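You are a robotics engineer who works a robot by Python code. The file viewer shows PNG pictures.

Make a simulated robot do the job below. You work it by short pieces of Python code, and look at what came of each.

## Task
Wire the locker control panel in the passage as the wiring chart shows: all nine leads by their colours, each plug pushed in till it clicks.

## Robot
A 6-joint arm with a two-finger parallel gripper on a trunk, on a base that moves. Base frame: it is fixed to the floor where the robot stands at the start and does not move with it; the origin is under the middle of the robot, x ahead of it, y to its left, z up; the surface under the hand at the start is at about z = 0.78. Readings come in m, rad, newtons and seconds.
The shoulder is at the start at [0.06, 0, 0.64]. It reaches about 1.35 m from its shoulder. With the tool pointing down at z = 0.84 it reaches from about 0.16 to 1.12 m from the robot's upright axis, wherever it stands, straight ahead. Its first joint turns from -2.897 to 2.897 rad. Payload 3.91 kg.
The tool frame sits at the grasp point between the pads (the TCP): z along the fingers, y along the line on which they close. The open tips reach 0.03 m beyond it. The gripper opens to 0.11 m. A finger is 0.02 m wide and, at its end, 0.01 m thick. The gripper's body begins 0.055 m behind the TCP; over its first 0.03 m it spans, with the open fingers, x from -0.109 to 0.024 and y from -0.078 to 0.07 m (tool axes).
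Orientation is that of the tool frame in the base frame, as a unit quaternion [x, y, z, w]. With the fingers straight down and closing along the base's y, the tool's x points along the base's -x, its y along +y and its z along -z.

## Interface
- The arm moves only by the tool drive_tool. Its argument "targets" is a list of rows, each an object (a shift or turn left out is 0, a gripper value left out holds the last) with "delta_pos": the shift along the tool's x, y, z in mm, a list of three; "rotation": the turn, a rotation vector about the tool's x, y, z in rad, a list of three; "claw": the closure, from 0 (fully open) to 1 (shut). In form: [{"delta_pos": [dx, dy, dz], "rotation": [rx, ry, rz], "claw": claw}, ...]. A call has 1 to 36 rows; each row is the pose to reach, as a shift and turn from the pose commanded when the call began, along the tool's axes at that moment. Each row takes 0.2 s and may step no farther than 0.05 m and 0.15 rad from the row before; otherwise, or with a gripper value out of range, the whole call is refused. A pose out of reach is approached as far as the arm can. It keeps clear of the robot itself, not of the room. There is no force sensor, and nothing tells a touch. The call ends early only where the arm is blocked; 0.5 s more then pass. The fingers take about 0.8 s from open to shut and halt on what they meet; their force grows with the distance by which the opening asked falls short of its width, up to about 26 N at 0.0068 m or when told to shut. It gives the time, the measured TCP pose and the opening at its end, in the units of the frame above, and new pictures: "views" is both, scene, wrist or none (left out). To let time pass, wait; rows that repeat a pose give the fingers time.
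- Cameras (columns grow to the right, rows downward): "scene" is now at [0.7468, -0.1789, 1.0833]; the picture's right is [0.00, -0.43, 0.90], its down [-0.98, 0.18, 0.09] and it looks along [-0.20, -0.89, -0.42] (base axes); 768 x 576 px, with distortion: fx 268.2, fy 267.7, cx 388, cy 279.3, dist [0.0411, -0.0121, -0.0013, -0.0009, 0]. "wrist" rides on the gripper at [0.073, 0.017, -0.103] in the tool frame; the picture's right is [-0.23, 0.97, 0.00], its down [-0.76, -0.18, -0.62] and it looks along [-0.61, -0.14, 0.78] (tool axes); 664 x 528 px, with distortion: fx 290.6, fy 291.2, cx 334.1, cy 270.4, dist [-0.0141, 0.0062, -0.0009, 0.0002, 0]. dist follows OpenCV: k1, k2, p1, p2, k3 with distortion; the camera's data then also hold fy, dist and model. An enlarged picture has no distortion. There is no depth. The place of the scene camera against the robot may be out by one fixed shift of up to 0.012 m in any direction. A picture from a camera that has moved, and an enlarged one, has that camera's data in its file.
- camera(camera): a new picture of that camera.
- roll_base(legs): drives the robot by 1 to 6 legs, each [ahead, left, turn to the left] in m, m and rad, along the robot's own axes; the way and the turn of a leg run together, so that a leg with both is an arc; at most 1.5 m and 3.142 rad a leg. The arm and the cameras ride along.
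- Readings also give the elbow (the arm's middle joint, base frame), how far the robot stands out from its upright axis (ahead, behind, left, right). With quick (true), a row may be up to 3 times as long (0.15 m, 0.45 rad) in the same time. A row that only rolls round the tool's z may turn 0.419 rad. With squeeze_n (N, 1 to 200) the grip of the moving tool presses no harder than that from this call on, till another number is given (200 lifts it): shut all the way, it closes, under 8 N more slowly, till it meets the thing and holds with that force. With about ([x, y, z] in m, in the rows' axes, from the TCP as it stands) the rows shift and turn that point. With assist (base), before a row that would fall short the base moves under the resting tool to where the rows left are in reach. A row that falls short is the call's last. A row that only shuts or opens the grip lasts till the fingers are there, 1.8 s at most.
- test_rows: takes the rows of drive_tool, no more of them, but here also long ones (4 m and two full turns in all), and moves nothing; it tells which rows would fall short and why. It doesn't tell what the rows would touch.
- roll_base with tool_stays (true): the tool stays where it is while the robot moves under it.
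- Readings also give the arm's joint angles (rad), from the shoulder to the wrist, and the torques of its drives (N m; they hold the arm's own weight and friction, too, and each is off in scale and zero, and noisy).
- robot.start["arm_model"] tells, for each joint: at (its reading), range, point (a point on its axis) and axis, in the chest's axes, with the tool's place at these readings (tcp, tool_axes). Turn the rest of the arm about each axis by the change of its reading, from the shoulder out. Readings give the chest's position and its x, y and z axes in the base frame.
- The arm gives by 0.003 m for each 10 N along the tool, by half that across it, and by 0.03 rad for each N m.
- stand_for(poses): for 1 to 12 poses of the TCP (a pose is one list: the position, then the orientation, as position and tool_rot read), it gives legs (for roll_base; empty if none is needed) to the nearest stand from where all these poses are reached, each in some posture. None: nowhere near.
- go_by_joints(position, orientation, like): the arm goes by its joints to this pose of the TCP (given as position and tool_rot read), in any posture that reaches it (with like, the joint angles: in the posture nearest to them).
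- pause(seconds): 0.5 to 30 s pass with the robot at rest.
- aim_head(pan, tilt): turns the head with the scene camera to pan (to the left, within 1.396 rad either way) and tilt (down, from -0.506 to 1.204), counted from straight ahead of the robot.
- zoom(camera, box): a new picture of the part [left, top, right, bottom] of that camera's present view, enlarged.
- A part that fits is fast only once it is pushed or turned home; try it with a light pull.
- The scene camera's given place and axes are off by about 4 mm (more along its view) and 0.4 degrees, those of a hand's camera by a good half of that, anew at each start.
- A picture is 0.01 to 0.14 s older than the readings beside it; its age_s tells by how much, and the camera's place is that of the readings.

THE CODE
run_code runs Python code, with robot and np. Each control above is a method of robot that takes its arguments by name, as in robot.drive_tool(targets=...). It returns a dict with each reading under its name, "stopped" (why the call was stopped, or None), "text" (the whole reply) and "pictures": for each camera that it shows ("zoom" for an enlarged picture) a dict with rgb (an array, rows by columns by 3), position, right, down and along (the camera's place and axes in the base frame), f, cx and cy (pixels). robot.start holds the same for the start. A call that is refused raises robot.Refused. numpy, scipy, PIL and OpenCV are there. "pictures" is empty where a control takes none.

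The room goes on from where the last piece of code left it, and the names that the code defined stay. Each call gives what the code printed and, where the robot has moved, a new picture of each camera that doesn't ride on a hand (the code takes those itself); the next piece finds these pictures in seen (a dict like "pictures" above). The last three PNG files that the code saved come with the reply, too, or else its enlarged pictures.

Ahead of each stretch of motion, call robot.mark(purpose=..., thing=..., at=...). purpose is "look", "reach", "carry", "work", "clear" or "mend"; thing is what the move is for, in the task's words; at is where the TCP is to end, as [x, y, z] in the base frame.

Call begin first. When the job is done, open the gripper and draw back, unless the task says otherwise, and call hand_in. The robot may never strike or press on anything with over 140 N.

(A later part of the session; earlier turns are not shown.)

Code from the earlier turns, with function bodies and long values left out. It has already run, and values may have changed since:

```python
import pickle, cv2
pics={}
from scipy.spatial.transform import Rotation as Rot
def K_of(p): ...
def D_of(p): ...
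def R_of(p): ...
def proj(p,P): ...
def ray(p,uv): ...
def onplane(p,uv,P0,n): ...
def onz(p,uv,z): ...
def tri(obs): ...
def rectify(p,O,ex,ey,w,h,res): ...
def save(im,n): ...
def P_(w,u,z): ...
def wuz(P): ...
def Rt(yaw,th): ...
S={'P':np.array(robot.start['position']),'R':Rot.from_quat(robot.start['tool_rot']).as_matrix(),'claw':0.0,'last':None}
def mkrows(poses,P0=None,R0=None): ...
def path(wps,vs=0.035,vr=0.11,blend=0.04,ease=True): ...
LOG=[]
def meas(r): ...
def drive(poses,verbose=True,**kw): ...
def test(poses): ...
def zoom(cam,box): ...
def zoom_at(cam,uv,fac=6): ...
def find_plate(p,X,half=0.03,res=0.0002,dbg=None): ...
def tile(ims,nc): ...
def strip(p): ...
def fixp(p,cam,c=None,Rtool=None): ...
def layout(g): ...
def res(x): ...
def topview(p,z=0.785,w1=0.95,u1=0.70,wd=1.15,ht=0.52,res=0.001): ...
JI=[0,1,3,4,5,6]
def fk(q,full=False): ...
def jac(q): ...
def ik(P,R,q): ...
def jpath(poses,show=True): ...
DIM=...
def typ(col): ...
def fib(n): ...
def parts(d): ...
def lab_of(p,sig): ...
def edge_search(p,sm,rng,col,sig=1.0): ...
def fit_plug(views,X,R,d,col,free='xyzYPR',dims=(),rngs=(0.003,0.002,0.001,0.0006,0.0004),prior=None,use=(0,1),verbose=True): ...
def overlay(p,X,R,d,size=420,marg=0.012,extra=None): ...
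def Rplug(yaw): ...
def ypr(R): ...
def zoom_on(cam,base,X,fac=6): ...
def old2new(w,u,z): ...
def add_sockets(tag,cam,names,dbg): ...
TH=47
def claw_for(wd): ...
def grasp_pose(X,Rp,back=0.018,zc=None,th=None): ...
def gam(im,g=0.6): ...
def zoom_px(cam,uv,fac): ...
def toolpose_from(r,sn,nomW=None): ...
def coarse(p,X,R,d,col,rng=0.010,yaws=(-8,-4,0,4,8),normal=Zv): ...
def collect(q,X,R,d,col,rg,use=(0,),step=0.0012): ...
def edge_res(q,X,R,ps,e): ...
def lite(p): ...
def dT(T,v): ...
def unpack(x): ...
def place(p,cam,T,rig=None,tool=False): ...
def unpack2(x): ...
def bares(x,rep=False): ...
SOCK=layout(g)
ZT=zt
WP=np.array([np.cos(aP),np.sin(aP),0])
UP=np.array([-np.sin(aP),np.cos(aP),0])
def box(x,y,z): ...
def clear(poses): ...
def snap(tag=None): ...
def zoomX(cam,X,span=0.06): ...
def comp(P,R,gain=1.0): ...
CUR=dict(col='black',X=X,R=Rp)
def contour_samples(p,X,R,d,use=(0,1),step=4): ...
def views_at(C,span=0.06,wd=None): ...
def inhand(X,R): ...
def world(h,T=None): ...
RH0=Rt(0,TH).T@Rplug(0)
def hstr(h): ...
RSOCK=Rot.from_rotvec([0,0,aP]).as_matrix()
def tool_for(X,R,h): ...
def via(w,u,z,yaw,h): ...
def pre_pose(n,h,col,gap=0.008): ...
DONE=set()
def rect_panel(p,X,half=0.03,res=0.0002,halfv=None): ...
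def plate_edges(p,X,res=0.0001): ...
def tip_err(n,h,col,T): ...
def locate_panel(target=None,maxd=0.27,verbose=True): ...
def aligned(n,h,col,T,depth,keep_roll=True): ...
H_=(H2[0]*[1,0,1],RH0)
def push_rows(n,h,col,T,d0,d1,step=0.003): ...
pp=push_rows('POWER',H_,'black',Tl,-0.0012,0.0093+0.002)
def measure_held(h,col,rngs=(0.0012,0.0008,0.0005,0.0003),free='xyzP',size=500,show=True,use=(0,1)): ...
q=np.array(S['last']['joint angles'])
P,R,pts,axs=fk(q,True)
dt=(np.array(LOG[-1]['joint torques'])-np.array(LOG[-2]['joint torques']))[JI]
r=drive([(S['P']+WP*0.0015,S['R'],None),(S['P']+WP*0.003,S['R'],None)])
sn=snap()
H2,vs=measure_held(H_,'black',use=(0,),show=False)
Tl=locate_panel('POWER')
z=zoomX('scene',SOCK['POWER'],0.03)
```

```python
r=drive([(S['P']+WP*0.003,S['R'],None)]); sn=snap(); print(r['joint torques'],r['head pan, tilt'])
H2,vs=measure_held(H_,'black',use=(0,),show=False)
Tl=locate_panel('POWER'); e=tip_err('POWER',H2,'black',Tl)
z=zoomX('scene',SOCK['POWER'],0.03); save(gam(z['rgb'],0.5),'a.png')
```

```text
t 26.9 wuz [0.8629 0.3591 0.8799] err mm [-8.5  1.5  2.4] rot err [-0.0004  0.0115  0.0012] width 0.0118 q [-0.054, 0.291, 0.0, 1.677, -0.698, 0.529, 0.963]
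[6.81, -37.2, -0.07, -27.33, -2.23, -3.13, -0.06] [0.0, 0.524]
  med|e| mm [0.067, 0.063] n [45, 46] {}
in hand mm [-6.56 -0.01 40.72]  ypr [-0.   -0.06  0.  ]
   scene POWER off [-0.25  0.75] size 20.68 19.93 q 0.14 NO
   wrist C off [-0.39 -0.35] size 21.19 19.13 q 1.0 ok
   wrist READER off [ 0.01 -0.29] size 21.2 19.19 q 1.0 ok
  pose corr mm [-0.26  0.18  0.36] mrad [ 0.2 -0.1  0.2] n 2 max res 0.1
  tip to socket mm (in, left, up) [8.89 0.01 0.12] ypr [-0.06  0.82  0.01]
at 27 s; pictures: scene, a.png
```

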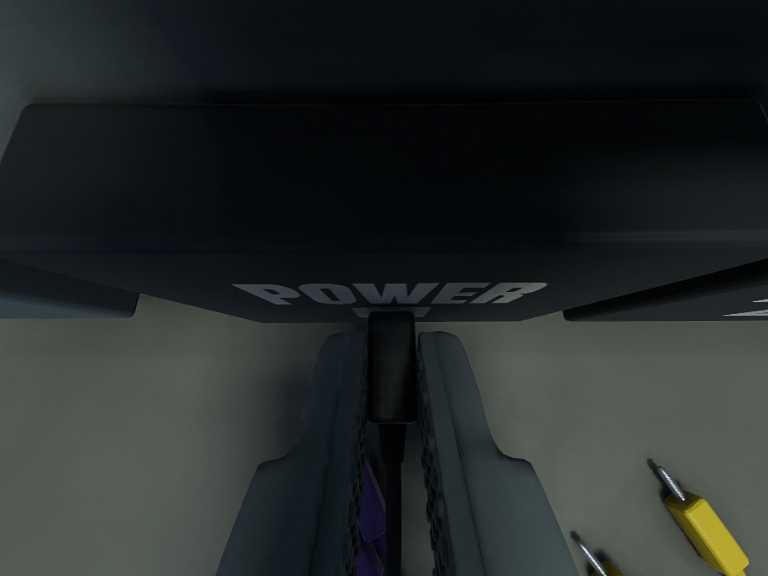

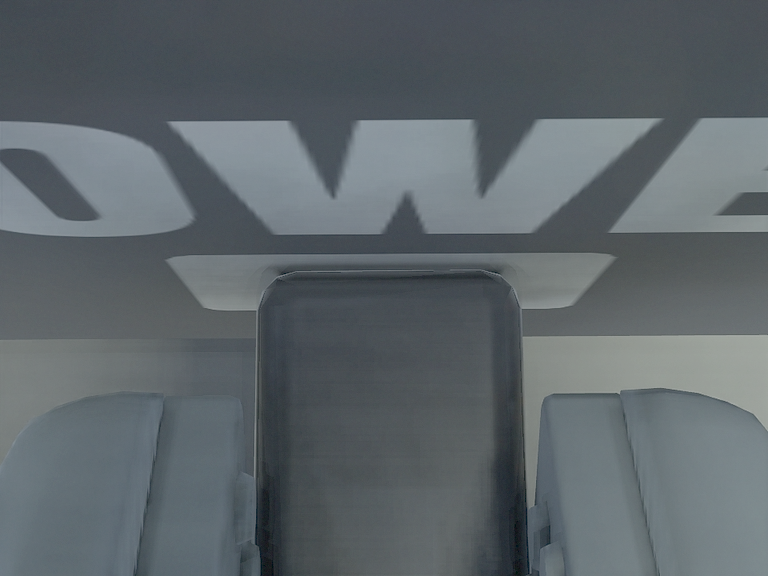

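```python
r=drive([(S['P']-WP*0.005,S['R'],None),(S['P']-WP*0.0095,S['R'],None)]); sn=snap(); print(r['joint torques'],r['head pan, tilt'])
H2,vs=measure_held(H_,'black',use=(0,),show=False)
Tl=locate_panel('POWER'); e=tip_err('POWER',H2,'black',Tl)
z=zoomX('scene',SOCK['POWER'],0.03); save(gam(z['rgb'],0.5)[150:450,130:640],'a.png')
```

```text
t 27.7 wuz [0.8625 0.3589 0.8793] err mm [0.5 1.3 1.8] rot err [ 0.0034 -0.0052  0.0058] width 0.0118 q [-0.056, 0.284, 0.0, 1.691, -0.733, 0.511, 0.997]
[0.18, -42.34, 0.08, -17.21, -0.28, 0.32, -0.21] [0.0, 0.524]
  med|e| mm [0.061, 0.068] n [46, 46] {}
in hand mm [-6.55 -0.01 40.68]  ypr [-0.  -0.1  0. ]
   scene POWER off [-0.74  1.07] size 20.87 18.25 q 0.05 NO
   wrist C off [-0.79 -0.2 ] size 21.2 19.19 q 1.0 ok
   wrist READER off [-0.49 -0.32] size 21.2 19.19 q 1.0 ok
  pose corr mm [-0.19  0.56  0.29] mrad [-0.4 -0.1  0.7] n 2 max res 0.1
  tip to socket mm (in, left, up) [ 8.86 -0.04  0.21] ypr [ 0.17 -0.17  0.16]
at 28 s; pictures: scene, a.png
```

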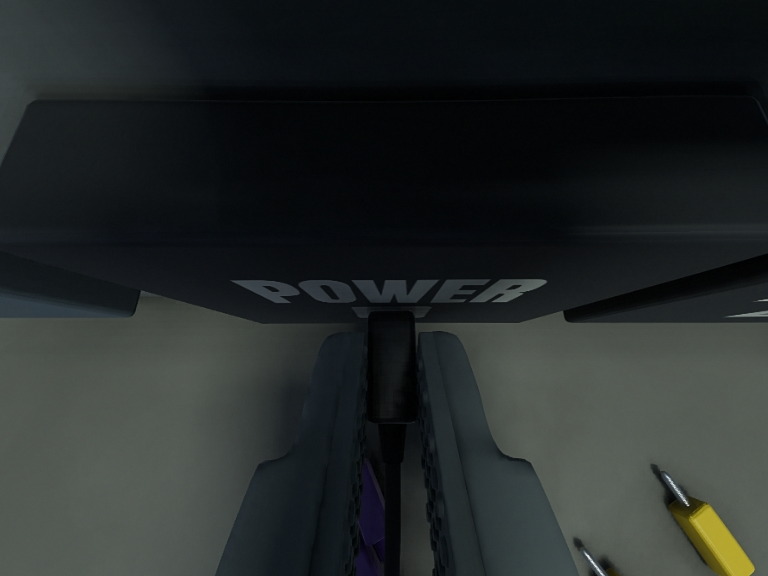

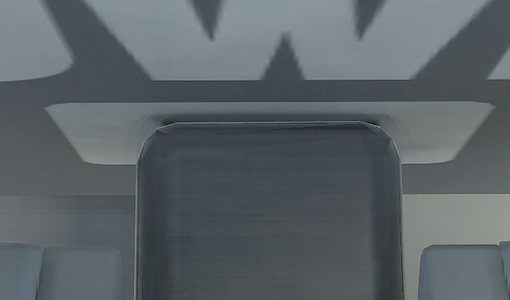

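```python
DONE.add('POWER')
def release(wd=0.028):
    return drive([(S['P'],S['R'],claw_for(wd))],verbose=False)
def hover_for(w,u,yaw,col,hgt=0.045):
    "w,u: the plug's front face"
    P,R=grasp_pose(P_(w,u,ZT+0.006),Rplug(yaw),back=0.019,zc=ZT+0.001); return P+[0,0,hgt],R,P
def leave_to(wps,thing,goal,wd=0.028,back=0.04,vs=0.038,vr=0.12,blend=0.04,go=True):
    Pb=S['P']-S['R'][:,2]*back
    pp=path([(Pb,S['R'],claw_for(wd))]+wps,vs=vs,vr=vr,blend=blend); c0=claw_for(wd); pp=[(P,R,min(c,c0)) for P,R,c in pp]
    jpath(pp); clear(pp[1:]); t=test(pp); print(t)
    if not go or not t.startswith('every'): return
    robot.mark(purpose='clear',thing=CUR['col']+' lead plug',at=Pb.tolist())
    pp=[(S['P'],S['R'],c0)]+pp
    robot.mark(purpose='clear',thing=CUR['col']+' lead plug',at=Pb.tolist()); release(wd)
    robot.mark(purpose='reach',thing=thing,at=np.asarray(goal).tolist())
    return drive(pp[1:])
Ph,Rh,Pg=hover_for(0.6835,0.493,92,'black',0.05)
mid=(P_(0.76,0.41,0.91),Rt(40,TH))
r=leave_to([mid,(Ph,Rh)],'black lead, second plug',Pg); sn=snap('10'); save(gam(sn['wrist']['rgb'],0.8),'w.png')
```

```text
rows 16 end q [-0.01  0.25  1.8   0.95  0.98 -1.69] margin [2.79 1.62 0.73 1.91 1.02 1.31] max step [0.01 0.04 0.03 0.26 0.08 0.33] min|q6| 0.36
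clear mm: {}
every row is in reach
t 32.2 wuz [0.6839 0.4585 0.8618] err mm [-0.8 -0.4  2.4] rot err [ 0.001  -0.0017 -0.0017] width 0.0278 q [-0.009, 0.229, 0.0, 1.803, 0.953, 0.984, -1.691]
at 32 s; pictures: scene, w.png
```

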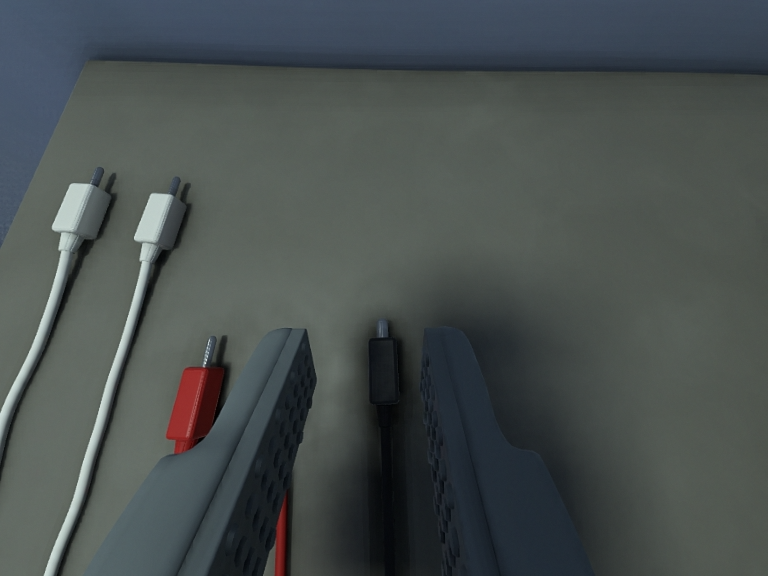

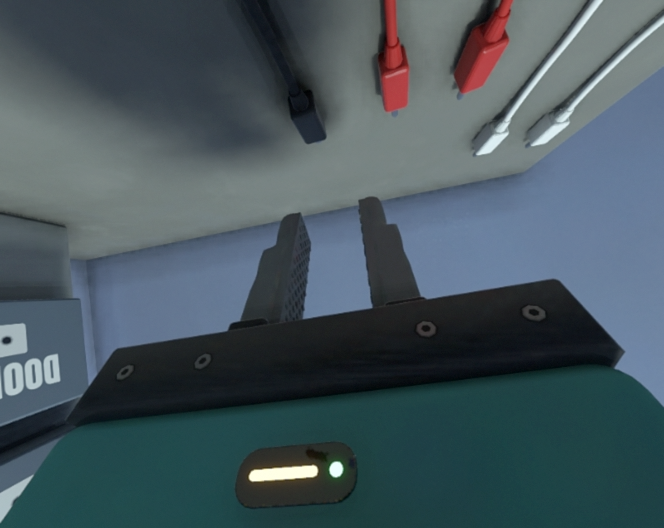

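```python
def see_plug(col,uvf,uvr,z=None,free='xyzYP',cams=('scene','wrist'),pickcam='scene',roll=0):
    "uvf, uvr: front and rear of the body's top face in the picture"
    d=DIM[typ(col)]; z=ZT+d['H']/2 if z is None else z
    a,b=onz(S['snap'][pickcam],[uvf,uvr],z+d['H']/2); v=wuz(a-b); R=Rplug(np.degrees(np.arctan2(v[1],v[0])))@Rot.from_rotvec([np.radians(roll),0,0]).as_matrix()
    C=(a+b)/2; C[2]=z; X=C+R[:,0]*d['L']/2
    vs=[v_ for v_ in views_at(C,0.065) if v_['cam'] in cams]
    X,R=coarse(vs[0],X,R,d,col,0.004,yaws=(-6,-3,0,3,6))
    X,R,_=fit_plug(vs,X,R,d,col,'xyY',rngs=(0.002,0.001),verbose=False)
    X,R,_=fit_plug(vs,X,R,d,col,free,rngs=(0.002,0.0012,0.0008,0.0005))
    print(col,'front',wuz(X),'ypr',ypr(R),'centre above table',round(((X-R[:,0]*d['L']/2)[2]-ZT)*1000,2))
    save(tile([overlay(v_,X,R,d,400,0.010) for v_ in vs],2),'a.png'); CUR.update(col=col,X=X,R=R); return X,R
X,Rp=see_plug('black',(383,338),(385,404))
```

```text
med|e| mm [0.203, 0.059] n [165, 134] {}
black front [0.6857 0.4888 0.787 ] ypr [93.74 -0.22 -0.  ] centre above table 6.29
at 32 s; pictures: a.png
```

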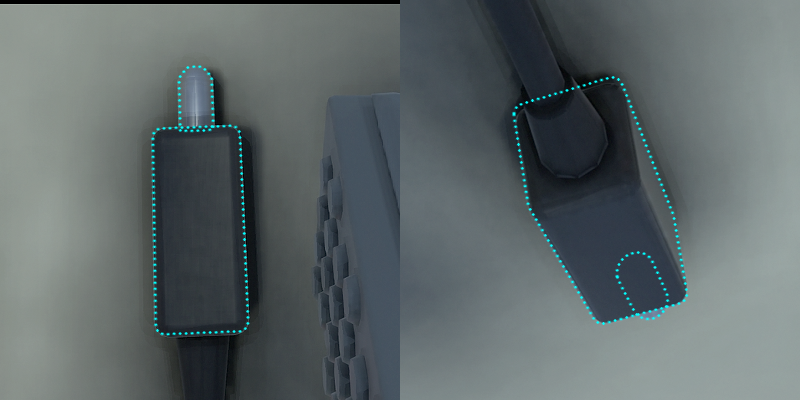

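```python
FF=np.array([-0.0009,0.0005,0.0019])
def grasp(thing,back=0.019,zc=None,yaw=None,th=None):
    col=CUR['col']; X,Rp=CUR['X'],CUR['R']
    if yaw is not None:
        C=X-Rp[:,0]*0.0137; Rp=Rplug(yaw); X=C+Rp[:,0]*0.0137
    Pg,Rg=grasp_pose(X,Rp,back=back,zc=ZT+0.0009 if zc is None else zc,th=th); Pc,Rc=comp(Pg,Rg)
    Pm=Pc+[0,0,min(0.022,0.6*(S['P'][2]-Pc[2]))]
    pp=path([(Pm,Rc),(Pc,Rc)],vs=0.02,blend=0.01); jpath(pp,False); clear(pp)
    robot.mark(purpose='reach',thing=thing,at=Pg.tolist())
    r=drive(pp+[(Pc,Rc,1.0)]); snap()
    h=inhand(X,Rp); h=(h[0]*[1,0,1],Rg.T@Rplug(ypr(Rp)[0])); print('expected',hstr(h),'width',r['width'],'W',DIM[typ(col)]['W'])
    CUR['h']=h; return h
def carry(n,vias,thing,gap=0.007,lift=0.035,vs=0.03,vr=0.11,go=True,blend=0.035):
    h,col=CUR['h'],CUR['col']; Pp,Rpp=pre_pose(n,h,col,gap); Pp=Pp-P_(*FF)
    wps=[(S['P']+[0,0,lift],S['R'])]+[via(*v,h) for v in vias]+[(Pp-WP*0.022,Rpp),(Pp,Rpp)]
    pp=path(wps,vs=vs,vr=vr,blend=blend); jpath(pp); clear(pp[1:]); t=test(pp); print(t)
    if not go or not t.startswith('every'): return
    robot.mark(purpose='carry',thing=thing,at=Pp.tolist()); r=drive(pp); snap(); CUR['n']=n
    return check_pre()
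def check_pre(rngs=(0.0015,0.001,0.0006,0.0004,0.0003),free='xyzP'):
    h,vs=measure_held(CUR['h'],CUR['col'],rngs=rngs,free=free); CUR['h']=h
    CUR['T']=locate_panel(CUR['n']); return tip_err(CUR['n'],h,CUR['col'],CUR['T'])
h=grasp('black lead, second plug',yaw=92.8)
if abs(S['last']['width']-0.0118)<0.001:
    carry('12V',[(0.76,0.43,0.91,50)],'black lead plug to 12 V'); save(gam(S['snap']['wrist']['rgb'],0.8),'w.png')
```

```text
clear mm: {'fingers': {'table': -2}, 'cam': {'table': 27}}
t 33.9 wuz [0.6869 0.4554 0.8085] err mm [-1.5  0.4  1.8] rot err [ 0.0023 -0.0001  0.003 ] width 0.0116 q [0.002, 0.272, 0.0, 1.85, 0.998, 0.953, -1.796]
expected in hand mm [-7.5 -0.  39.3]  ypr [0. 0. 0.] width 0.0116 W 0.0126
rows 18 end q [-0.03  0.22  1.6  -0.56  0.63  0.79] margin [2.82 1.59 0.74 1.88 1.04 1.24] max step [0.01 0.02 0.04 0.2  0.07 0.26] min|q6| 0.43
clear mm: {'fingers': {'panel': 21}, 'head': {'panel': 17}}
every row is in reach
t 38.0 wuz [0.8471 0.3323 0.9814] err mm [-1.1 -1.2  1.8] rot err [0.0065 0.0022 0.0025] width 0.0117 q [-0.031, 0.204, 0.0, 1.609, -0.553, 0.63, 0.778]
  med|e| mm [0.108, 0.085] n [79, 39] {}
in hand mm [-7.94  0.07 39.86]  ypr [-0.   -0.02 -0.  ]
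   scene C off [-1.44  1.  ] size 21.1 18.99 q 1.0 ok
   scene 12V off [-0.45  0.06] size 21.11 19.09 q 1.0 ok
   scene SCAN off [-0.13 -0.04] size 21.09 19.11 q 1.0 ok
   scene READER off [0.09 0.45] size 21.19 19.3 q 0.6 ok
   wrist C off [-0.39  0.02] size 21.2 19.2 q 1.0 ok
   wrist B off [-0.42 -0.02] size 21.2 19.19 q 1.0 ok
   wrist SCAN off [-0.25 -0.2 ] size 21.12 19.2 q 1.0 ok
   wrist NET off [-0.23 -0.28] size 21.1 19.21 q 1.0 ok
   wrist READER off [-0.2  -0.12] size 21.21 19.21 q 1.0 ok
  pose corr mm [-0.09  0.41  0.21] mrad [-0.7  0.5 -0.1] n 9 max res 0.9
  tip to socket mm (in, left, up) [-6.14 -0.3   0.11] ypr [0.15 0.13 0.3 ]
at 38 s; pictures: scene, a.png, w.png
```

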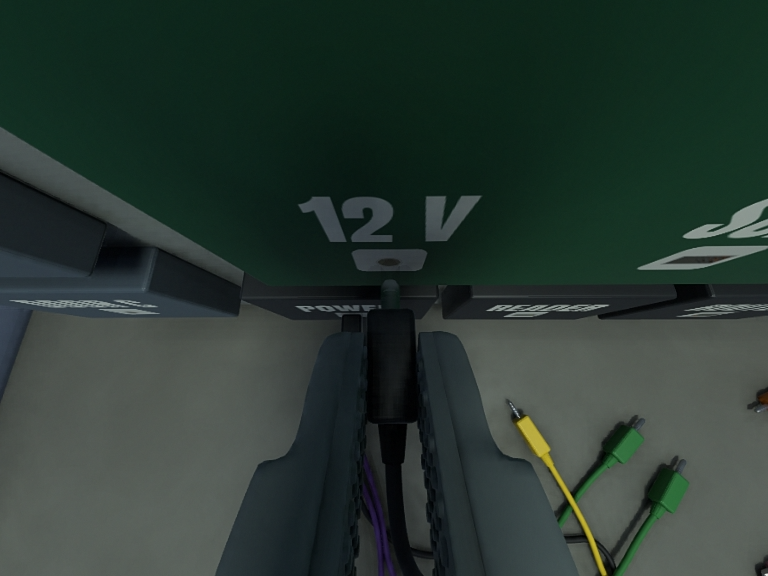

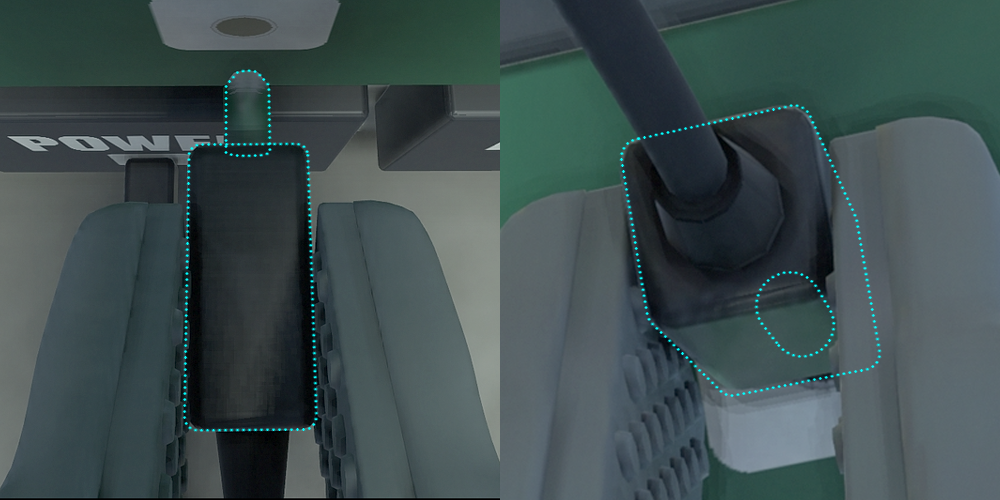

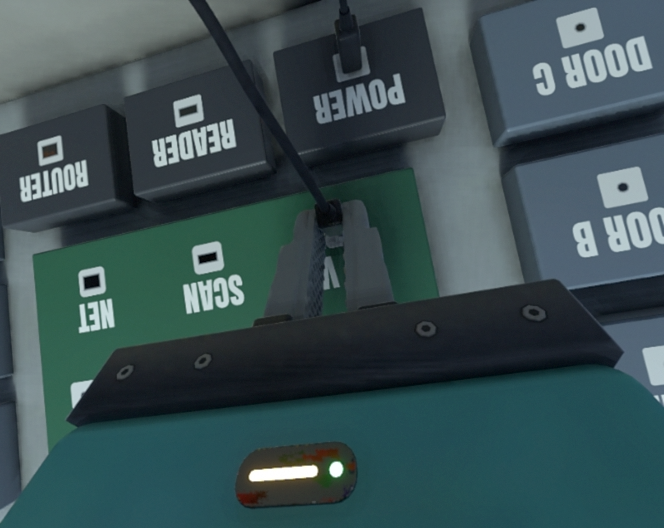

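```python
def gap_now(show=True):
    n,col=CUR['n'],CUR['col']; snap(); h,vs=measure_held(CUR['h'],col,rngs=(0.001,0.0006,0.0004,0.0003),use=(0,),show=False)
    T=locate_panel(None,verbose=False); e=tip_err(n,h,col,T); g_=DIM[typ(col)]['pl']*1000-e[0]; print('  GAP mm',round(g_,2),'torques',S['last']['joint torques'])
    CUR['hl'],CUR['Tl']=h,T
    if show:
        d=DIM[typ(col)]; X,R=world(h); save(tile([overlay(v,X,R,d,380,0.006) for v in vs],2),'a.png')
    return g_
def insert(thing,over=0.0065,pull=0.0015,first=0.004):
    n,col,h,T=CUR['n'],CUR['col'],CUR['h'],CUR['T']; pl=DIM[typ(col)]['pl']; home=pl-0.00045
    Pa=lambda dd: A_[0]+WP*dd
    A_=aligned(n,h,col,T,0.0); R1=A_[1]; CUR['A']=A_; e0=(np.array(S['last']['position'])-S['P'])@WP
    robot.mark(purpose='work',thing=thing,at=(Pa(home)+T[0]-S['P']).tolist())
    r=drive([(Pa(dd),R1,None) for dd in(-0.0035,-0.001,0.0015,first)])
    lag=e0-(np.array(r['position'])-S['P'])@WP; print('  lag mm',round(lag*1000,2))
    if lag>0.0022 or r['stopped']: print('NOT ENTERED?'); gap_now(); return False
    k=int(np.ceil((home+over-first)/0.004))
    r=drive([(Pa(dd),R1,None) for dd in np.linspace(first,home+over,k+1)[1:]])
    g_=gap_now()
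    if g_>0.85: print('NOT HOME'); return False
    return pull_test(pull)
def pull_test(pull=0.0015):
    A_=CUR['A']; home=DIM[typ(CUR['col'])]['pl']-0.00045; P1=A_[0]+WP*(home-pull)
    r=drive([((S['P']+P1)/2,A_[1],None),(P1,A_[1],None)]); g_=gap_now()
    if g_>0.85: print('CAME OUT'); return False
    DONE.add(CUR['n']); print('DONE',CUR['n']); return True
insert('black lead plug into 12 V')
```

```text
t 39.6 wuz [0.856  0.3334 0.9818] err mm [-2.2 -0.5  2.4] rot err [ 0.0013 -0.0011  0.0046] width 0.0116 q [-0.03, 0.218, 0.0, 1.592, -0.559, 0.632, 0.778]
  lag mm 1.17
t 40.4 wuz [0.8625 0.3326 0.9817] err mm [-7.1 -1.4  2.3] rot err [-0.0007  0.0113 -0.0018] width 0.0116 q [-0.024, 0.232, 0.0, 1.567, -0.536, 0.649, 0.756]
  med|e| mm [0.052, 0.046] n [47, 41] {}
in hand mm [-7.99  0.04 39.74]  ypr [-0.   -1.02 -0.  ]
  pose corr mm [-0.13  1.29  0.01] mrad [-0.2 -0.3  0.5] n 4 max res 0.2
  tip to socket mm (in, left, up) [9.05 0.03 0.23] ypr [-0.17 -0.37  0.  ]
  GAP mm 0.25 torques [3.01, -35.2, 0.18, -26.33, -1.77, -3.95, -0.08]
t 41.2 wuz [0.8619 0.3339 0.9823] err mm [ 0.4 -0.1  2.9] rot err [ 0.0008 -0.0039  0.0018] width 0.0116 q [-0.026, 0.225, 0.0, 1.583, -0.56, 0.628, 0.778]
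  med|e| mm [0.072, 0.031] n [47, 40] {}
in hand mm [-7.99  0.08 39.69]  ypr [-0.   -1.08 -0.  ]
  pose corr mm [-0.25  0.52  0.  ] mrad [-0.3 -0.4  0.4] n 5 max res 3.7
  tip to socket mm (in, left, up) [ 8.98 -0.03  0.3 ] ypr [-0.02 -1.4   0.07]
  GAP mm 0.32 torques [-1.72, -38.8, 0.38, -18.63, 0.14, -0.16, -0.24]
DONE 12V
at 41 s; pictures: scene, a.png
```

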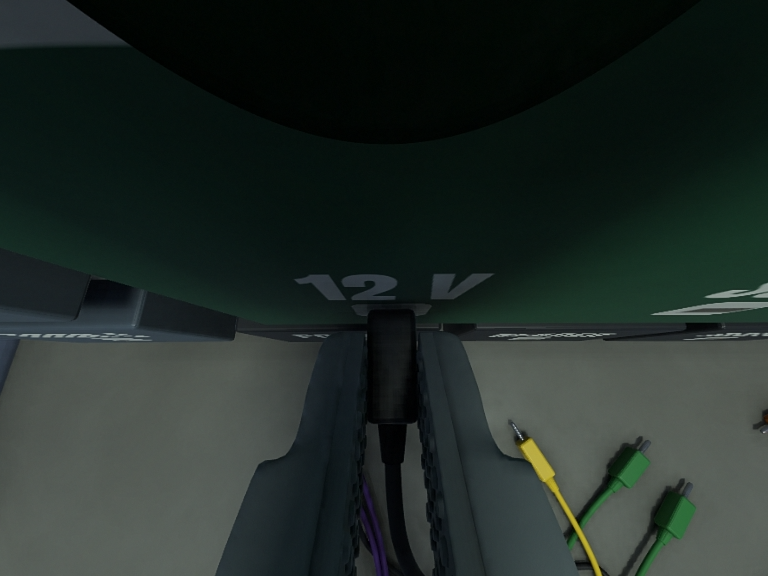

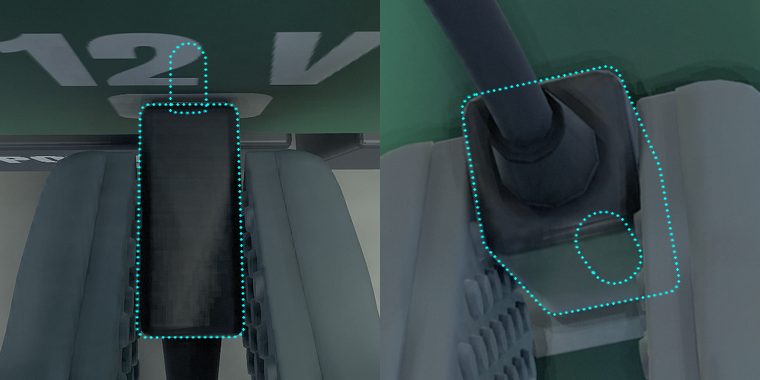

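```python
def back_to(P,R,wd=0.028,wd2=None,back=0.04,mids=()):
    Pb=S['P']-S['R'][:,2]*back; c0=claw_for(wd); c1=c0 if wd2 is None else claw_for(wd2)
    robot.mark(purpose='clear',thing=CUR['col']+' lead plug',at=np.asarray(P).tolist())
    S_c=S['claw']; S['claw']=c0
    pp=path([(Pb,S['R'],c0)]+list(mids)+[(P,R,c1)],vs=0.038,vr=0.12); S['claw']=S_c; jpath(pp); clear(pp[1:])
    return drive([(S['P'],S['R'],c0)]+pp)
def grid_top(p,z=0.786,g=0.75):
    t=gam(topview(p,z),g).copy()
    for u in np.arange(-0.4,0.71,0.1): cv2.putText(t,'%.1f'%u,(int((0.7-u)*1000)-10,12),0,0.4,(255,255,255)); cv2.line(t,(int((0.7-u)*1000),14),(int((0.7-u)*1000),22),(255,255,255))
    for w in np.arange(0.5,0.91,0.1): cv2.putText(t,'%.1f'%w,(2,int((0.95-w)*1000)+4),0,0.4,(255,255,255))
    return t
r=back_to(P_(0.70,0.26,0.99),Rt(0,TH),wd2=0.075); sn=snap('11'); save(gam(sn['wrist']['rgb'],0.8)[::-1,::-1],'w.png')
z=zoom('scene',[130,170,560,490]); save(gam(z['rgb'],0.75),'a.png')
```

```text
rows 7 end q [-0.03 -0.06  1.91 -0.58  0.61  0.81] margin [2.82 1.41 0.66 2.28 1.35 2.19] max step [0.01 0.05 0.07 0.01 0.02 0.01] min|q6| 0.61
clear mm: {}
t 43.6 wuz [0.6993 0.2591 0.9909] err mm [-0.7 -0.9  0.9] rot err [ 0.0009 -0.0016  0.0036] width 0.0749 q [-0.028, -0.07, 0.0, 1.911, -0.581, 0.604, 0.805]
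at 44 s; pictures: scene, w.png, a.png
```

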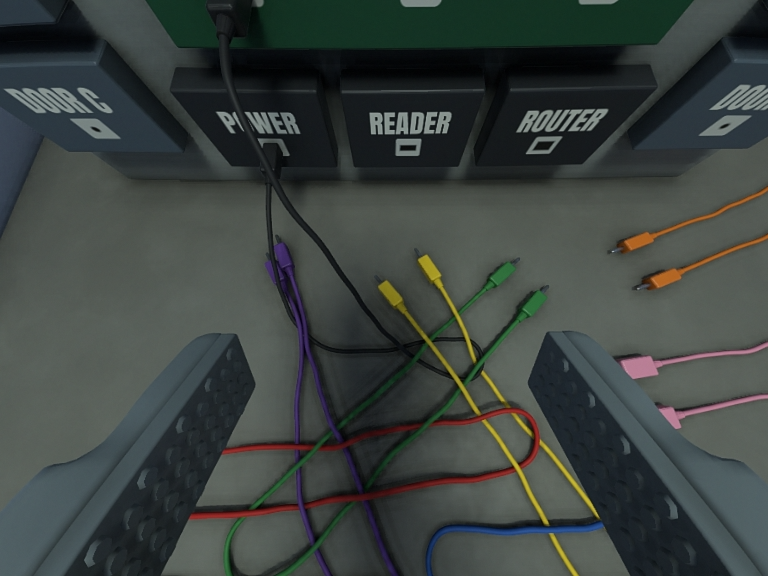

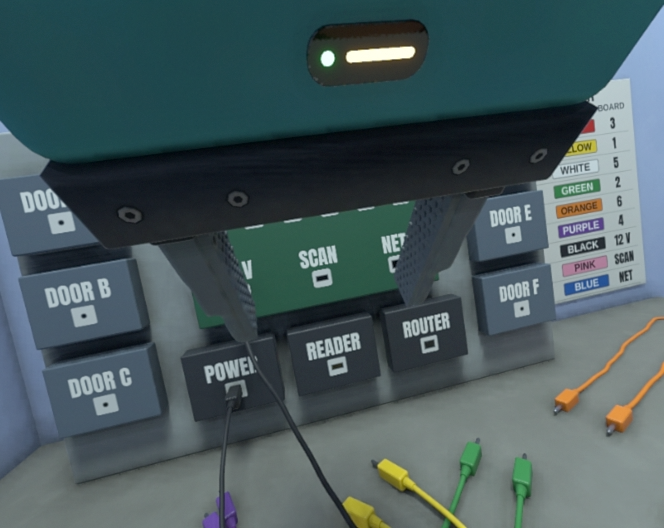

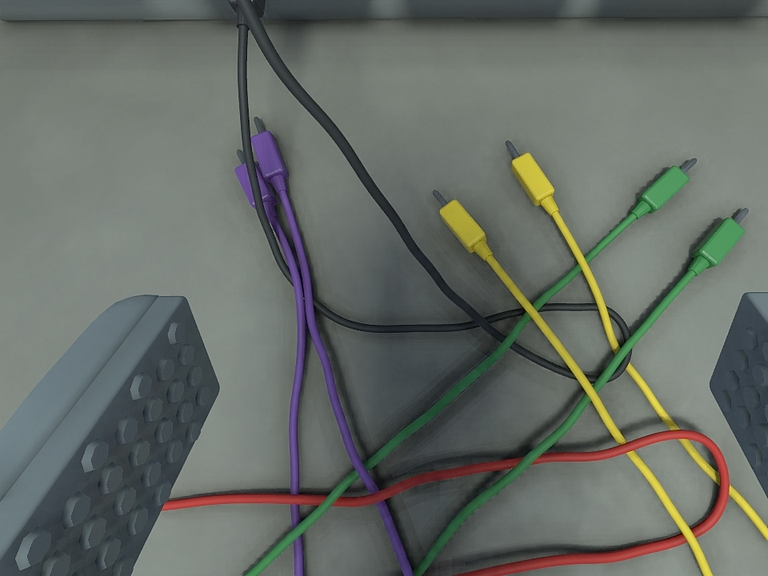

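```python
def reach(wps,thing,goal,vs=0.04,vr=0.12,blend=0.05,go=True):
    pp=path(wps,vs=vs,vr=vr,blend=blend); jpath(pp); clear(pp[1:]); t=test(pp); print(t)
    if not go or not t.startswith('every'): return
    robot.mark(purpose='reach',thing=thing,at=np.asarray(goal).tolist()); r=drive(pp); snap(); return r
a,b=onz(pics['s10'],[(163,194),(149,243)],ZT+0.0114); print(wuz(a),wuz(b))
v=wuz(a-b); yaw=np.degrees(np.arctan2(v[1],v[0])); print(yaw)
Ph,Rh,Pg=hover_for(*wuz(a)[:2],yaw,'white',0.045)
reach([(Ph+P_(0.02,-0.04,0.04),Rt(yaw-18,TH),claw_for(0.028)),(Ph,Rh)],'white lead, first plug',Pg); save(gam(S['snap']['wrist']['rgb'],0.8),'w.png')
```

```text
[0.5687 0.5596 0.7921] [0.5691 0.5317 0.7921]
90.81096810274623
rows 15 end q [-0.18  0.14  1.95  0.99  0.82 -1.61] margin [2.68 1.39 0.56 1.87 1.19 1.39] max step [0.01 0.03 0.02 0.2  0.07 0.26] min|q6| 0.4
clear mm: {}
every row is in reach
t 47.2 wuz [0.5661 0.5266 0.8565] err mm [-3.1  1.1  2.1] rot err [ 0.0042 -0.0025  0.0042] width 0.0274 q [-0.185, 0.122, 0.0, 1.951, 0.991, 0.819, -1.611]
at 47 s; pictures: scene, w.png
```

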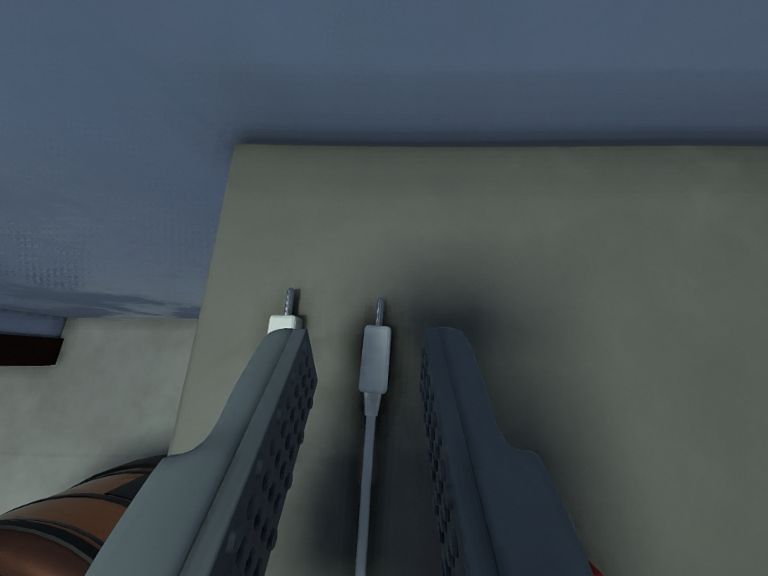

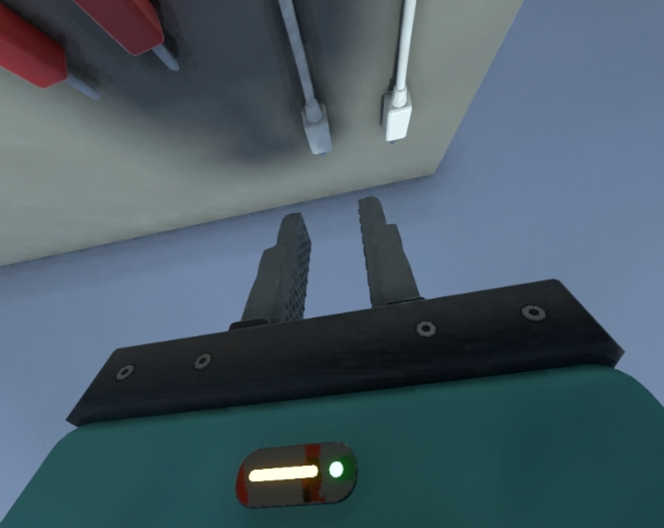

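```python
X,Rp=see_plug('white',(378,327),(374,392))
```

```text
med|e| mm [0.083, 0.076] n [168, 122] {}
white front [0.5675 0.5612 0.7861] ypr [86.7   0.56 -0.  ] centre above table 5.59
at 47 s; pictures: a.png
```

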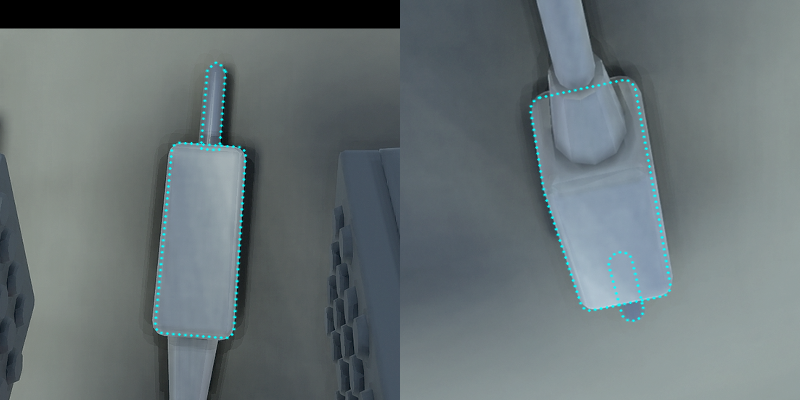

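```python
h=grasp('white lead, first plug')
if abs(S['last']['width']-0.0106)<0.0012:
    carry('C',[(0.68,0.53,0.885,42)],'white lead plug to DOOR C',lift=0.045); save(gam(S['snap']['wrist']['rgb'],0.8)[::-1,::-1],'w.png')
```

```text
clear mm: {'fingers': {'table': -1}, 'cam': {'table': 27}}
t 48.9 wuz [0.5661 0.5252 0.8096] err mm [-1.8 -1.1  2.2] rot err [0.0007 0.0022 0.001 ] width 0.0111 q [-0.197, 0.145, 0.0, 2.019, 1.073, 0.709, -1.656]
expected in hand mm [-6.73  0.   41.01]  ypr [-0.  0. -0.] width 0.0111 W 0.0114
rows 18 end q [-0.21  0.37  1.54 -0.77  0.66  1.11] margin [2.61 1.56 0.57 1.81 1.29 1.37] max step [0.01 0.04 0.06 0.24 0.07 0.3 ] min|q6| 0.34
clear mm: {'fingers': {'panel': 26}, 'head': {'panel': 22}}
every row is in reach
t 53.2 wuz [0.84   0.4893 0.8954] err mm [-2.4  0.8  1.1] rot err [0.0022 0.0013 0.0027] width 0.0111 q [-0.216, 0.358, 0.0, 1.553, -0.768, 0.661, 1.114]
  med|e| mm [0.091, 0.117] n [90, 39] {}
in hand mm [-6.84  0.09 40.95]  ypr [-0.   -1.08 -0.  ]
   scene C off [-0.45  0.16] size 21.07 19.06 q 1.0 ok
  pose corr mm [-0.06  0.44 -0.02] mrad [0.1 0.  0.2] n 1 max res 0.1
  tip to socket mm (in, left, up) [-7.48  1.31 -0.28] ypr [ 0.14 -0.98  0.21]
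at 53 s; pictures: scene, a.png, w.png
```

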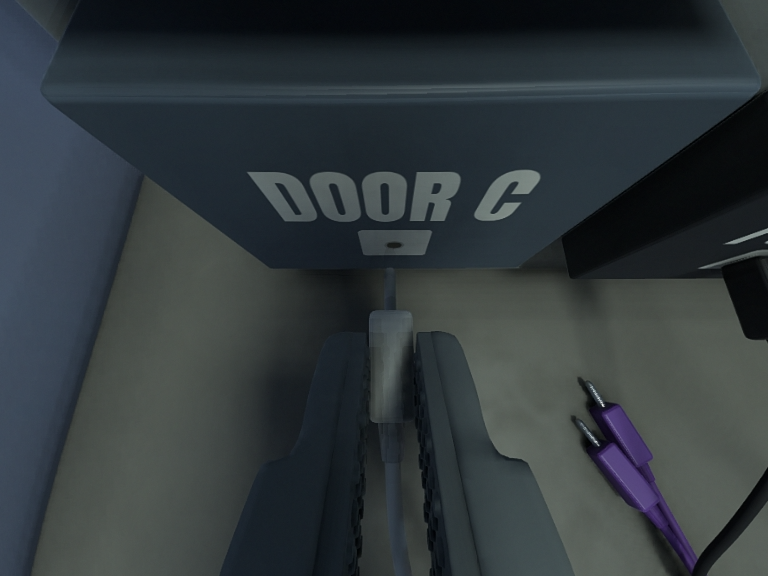

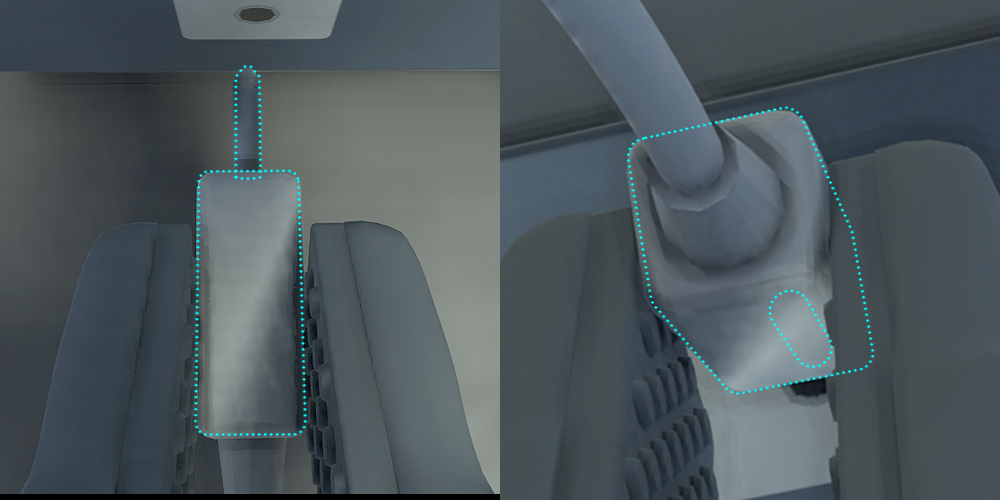

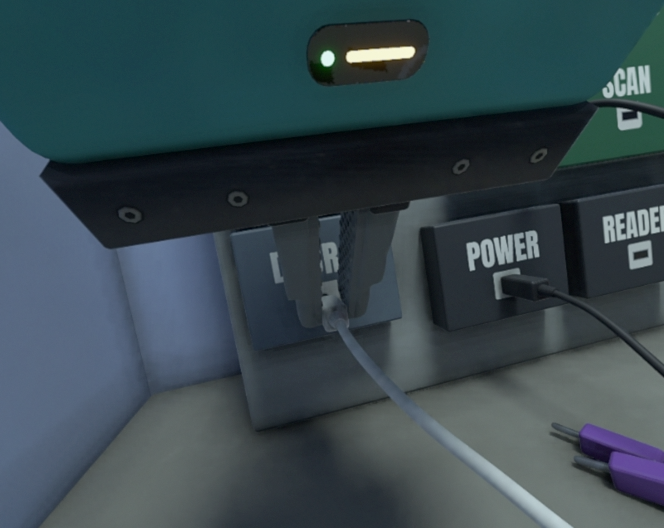

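```python
locate_panel.__defaults__=(None,0.36,True)
CUR['T']=locate_panel('C'); tip_err('C',CUR['h'],'white',CUR['T'])
insert('white lead plug into DOOR C')
```

```text
scene C off [-0.45  0.16] size 21.07 19.06 q 1.0 ok
   wrist READER off [-0.16 -0.25] size 21.27 19.25 q 1.0 ok
  pose corr mm [-0.16  0.47  0.19] mrad [-0.4 -0.1 -0.2] n 2 max res 0.1
  tip to socket mm (in, left, up) [-7.57  1.32 -0.06] ypr [ 0.12 -0.98  0.18]
t 54.4 wuz [0.8519 0.4885 0.8971] err mm [-2.5  1.2  1.9] rot err [0.0033 0.0045 0.0029] width 0.0111 q [-0.206, 0.375, 0.0, 1.518, -0.719, 0.679, 1.059]
  lag mm 0.05
t 55.6 wuz [0.8636 0.4893 0.8982] err mm [-6.8  1.9  3. ] rot err [0.0006 0.0085 0.0022] width 0.0111 q [-0.197, 0.393, 0.0, 1.492, -0.703, 0.688, 1.037]
  med|e| mm [0.06, 0.073] n [45, 38] {}
in hand mm [-6.79  0.12 40.94]  ypr [-0. -1. -0.]
  pose corr mm [0. 0. 0.] mrad [0. 0. 0.] n 0 max res None
  tip to socket mm (in, left, up) [14.55 -0.25  0.71] ypr [-0.07  0.53  0.01]
  GAP mm -0.55 torques [3.52, -47.28, 0.95, -26.55, -2.0, -2.64, -0.23]
t 56.2 wuz [0.8619 0.4883 0.8975] err mm [-0.6  0.9  2.3] rot err [ 0.0026 -0.0048  0.0038] width 0.011 q [-0.199, 0.387, 0.0, 1.504, -0.726, 0.672, 1.058]
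  med|e| mm [0.055, 0.119] n [44, 39] {}
in hand mm [-6.81  0.11 40.96]  ypr [-0. -1. -0.]
  pose corr mm [0. 0. 0.] mrad [0. 0. 0.] n 0 max res None
  tip to socket mm (in, left, up) [14.14 -0.36  0.33] ypr [ 0.11 -0.26  0.1 ]
  GAP mm -0.14 torques [-1.23, -48.48, 0.79, -20.32, -0.2, 0.05, -0.18]
DONE C
at 56 s; pictures: scene, a.png
```

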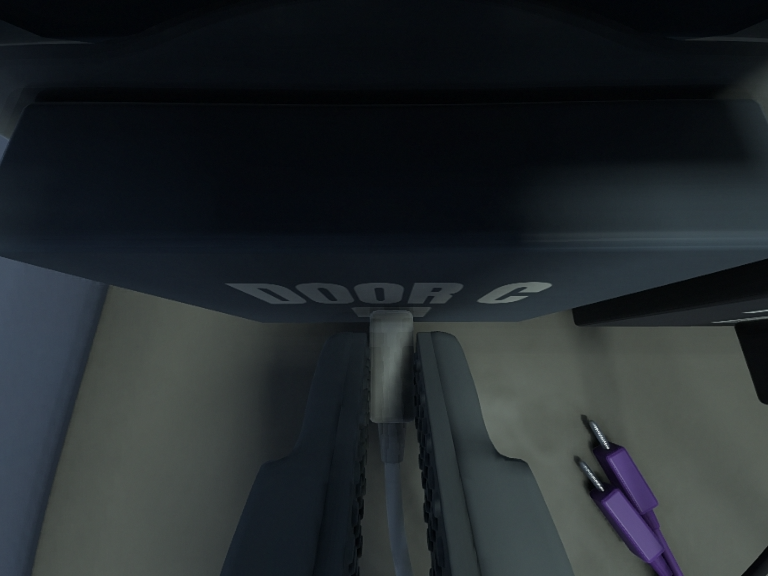

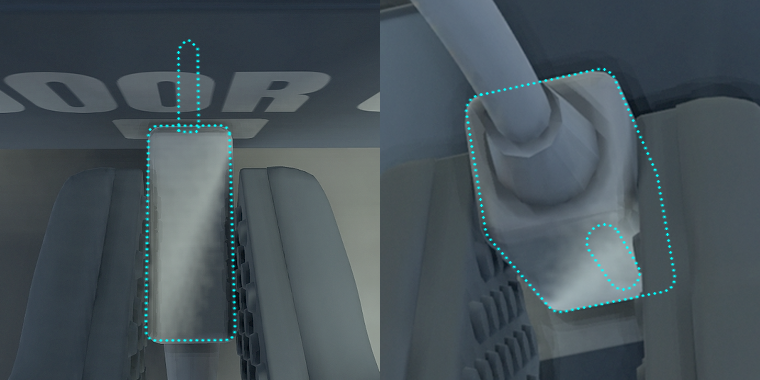

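```python
def gap_img(h=None,show=True):
    h=CUR['h'] if h is None else h; X,R=world(h); z=zoomX('scene',X,0.03)
    res=0.00005; O=X+RSOCK@np.array([0.006,0.013,0.00955])
    im=rectify(z,O,-UP,-WP,520,200,res); g=cv2.GaussianBlur((im.astype(np.float32).mean(2)/255)**0.7,(0,0),1.2)
    out=[]
    for a,b in((75,115),(405,445)):
        pr=g[:,a:b].mean(1); d_=np.gradient(pr); cand=[i for i in range(3,197) if d_[i]>0.4*d_.max() and d_[i]>=d_[i-1] and d_[i]>=d_[i+1]]
        # the plate's top edge is the dark-to-bright step nearest to the plug
        out.append([round((0.006-i*res)*1000,2) for i in cand])
    print('  face ahead of the plug body, mm (left, right):',out)
    if show: save(np.vstack([gam(z['rgb'],0.55)[140:420,124:644],gam(im,0.55)]),'g.png')
    return out
gap_img()
```

```text
face ahead of the plug body, mm (left, right): [[0.0], [0.0]]
at 56 s; pictures: g.png
```

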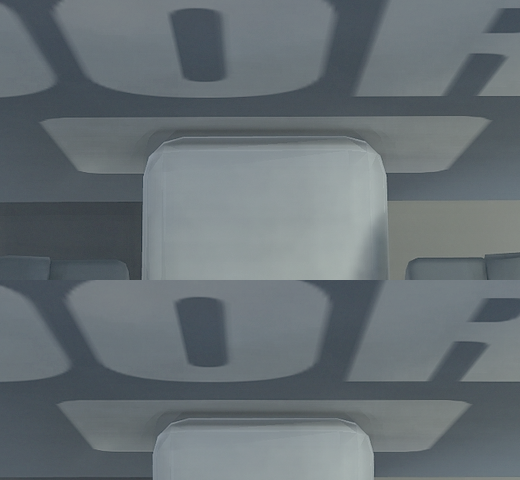

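```python
def curve3d(pa,uva,pb,uvb,dmin=0.03,dmax=0.5):
    uvb=np.array(uvb,float); t=np.linspace(0,len(uvb)-1,400); B=np.c_[np.interp(t,np.arange(len(uvb)),uvb[:,0]),np.interp(t,np.arange(len(uvb)),uvb[:,1])]; out=[]
    for uv in uva:
        s=np.linspace(dmin,dmax,900); X=pa['position']+ray(pa,uv)*s[:,None]; q=proj(pb,X); dd=np.linalg.norm(q[:,None]-B[None],axis=2).min(1); dd[X[:,2]<ZT]=1e5; j=dd.argmin(); out.append(np.r_[wuz(X[j]),dd[j]])
    return np.array(out)
wb=[(663-x,527-y) for x,y in [(247,345),(275,390),(300,430),(325,480),(352,525),(370,560)]]
print(curve3d(pics['s11'],[(230,90),(250,130),(270,165),(285,200),(300,225),(335,265),(350,287),(365,312)],pics['w11'],wb))
print(wuz(onz(pics['s11'],[(385,333),(405,350),(440,372)],0.788)))
for nm,f,r_ in [('Y1',(383,283),(397,303)),('Y2',(423,256),(435,279)),('G1',(510,264),(494,280)),('G2',(541,292),(524,314))]:
    a,b=onz(pics['s11'],[f,r_],ZT+0.0114); v=wuz(a-b); print(nm,wuz(a),np.degrees(np.arctan2(v[1],v[0])))
```

```text
[[ 0.8736  0.3525  0.9241 24.653 ]
 [ 0.8442  0.3367  0.925  12.3837]
 [ 0.8206  0.3227  0.9261  0.1241]
 [ 0.8037  0.3155  0.92    0.1616]
 [ 0.7935  0.3094  0.9115  0.2582]
 [ 0.7805  0.2951  0.8822  0.023 ]
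 [ 0.7698  0.2871  0.8669  0.2818]
 [ 0.756   0.2783  0.8456  0.2061]]
[[0.7459 0.264  0.788 ]
 [0.7303 0.2454 0.788 ]
 [0.7111 0.2142 0.788 ]]
Y1 [0.794  0.2661 0.7921] 34.032733524666796
Y2 [0.8224 0.2256 0.7921] 24.06362690194118
G1 [0.8134 0.1395 0.7921] -46.69607254044748
G2 [0.7846 0.1139 0.7921] -41.99678863709921
at 56 s; pictures: none, as the robot has not moved
```

```python
def leave_to(wps,thing,goal,wd=0.028,back=0.04,vs=0.04,vr=0.12,blend=0.04,go=True):
    Pb=S['P']-S['R'][:,2]*back; c0=claw_for(wd); S_c=S['claw']; S['claw']=c0
    pp=path([(Pb,S['R'],c0)]+wps,vs=vs,vr=vr,blend=blend); S['claw']=S_c
    jpath(pp); clear(pp[1:]); t=test(pp); print(t)
    if not go or not t.startswith('every'): return
    robot.mark(purpose='clear',thing=CUR['col']+' lead plug',at=Pb.tolist()); release(wd)
    robot.mark(purpose='reach',thing=thing,at=np.asarray(goal).tolist())
    r=drive(pp); snap(); return r
def wpic(): save(gam(S['snap']['wrist']['rgb'],0.8)[::-1,::-1],'w.png')
Ph,Rh,Pg=hover_for(0.7946,0.2678,36,'yellow',0.04)
leave_to([(P_(0.73,0.36,0.95),Rt(15,TH)),(Ph-Rh[:,2]*0.05,Rh),(Ph,Rh)],'yellow lead, first plug',Pg); wpic()
```

```text
rows 12 end q [ 0.19  0.11  1.99  0.85  0.39 -1.09] margin [2.66 1.49 0.56 2.01 1.31 1.91] max step [0.08 0.07 0.08 0.36 0.06 0.45] min|q6| 0.35
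clear mm: {}
every row is in reach
t 60.0 wuz [0.7661 0.2488 0.8509] err mm [-0.9  1.   1.5] rot err [ 0.0032 -0.      0.0057] width 0.0277 q [0.19, 0.099, 0.0, 1.993, 0.86, 0.396, -1.105]
at 60 s; pictures: scene, w.png
```

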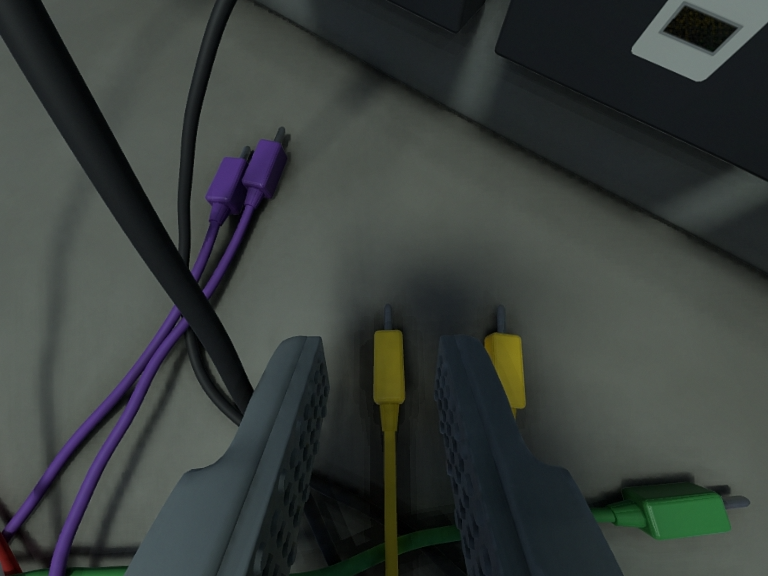

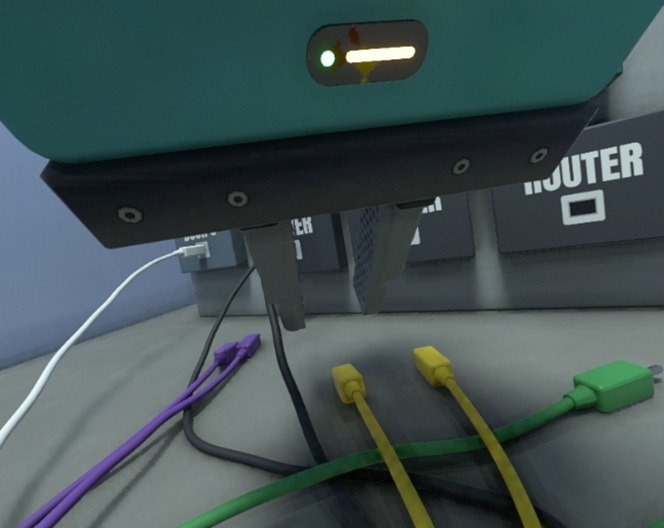

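```python
X,Rp=see_plug('yellow',(389,331),(389,402))
```

```text
med|e| mm [0.201, 0.07] n [166, 94] {}
yellow front [0.7943 0.2669 0.7864] ypr [37.37 11.79  0.01] centre above table 8.56
at 60 s; pictures: a.png
```

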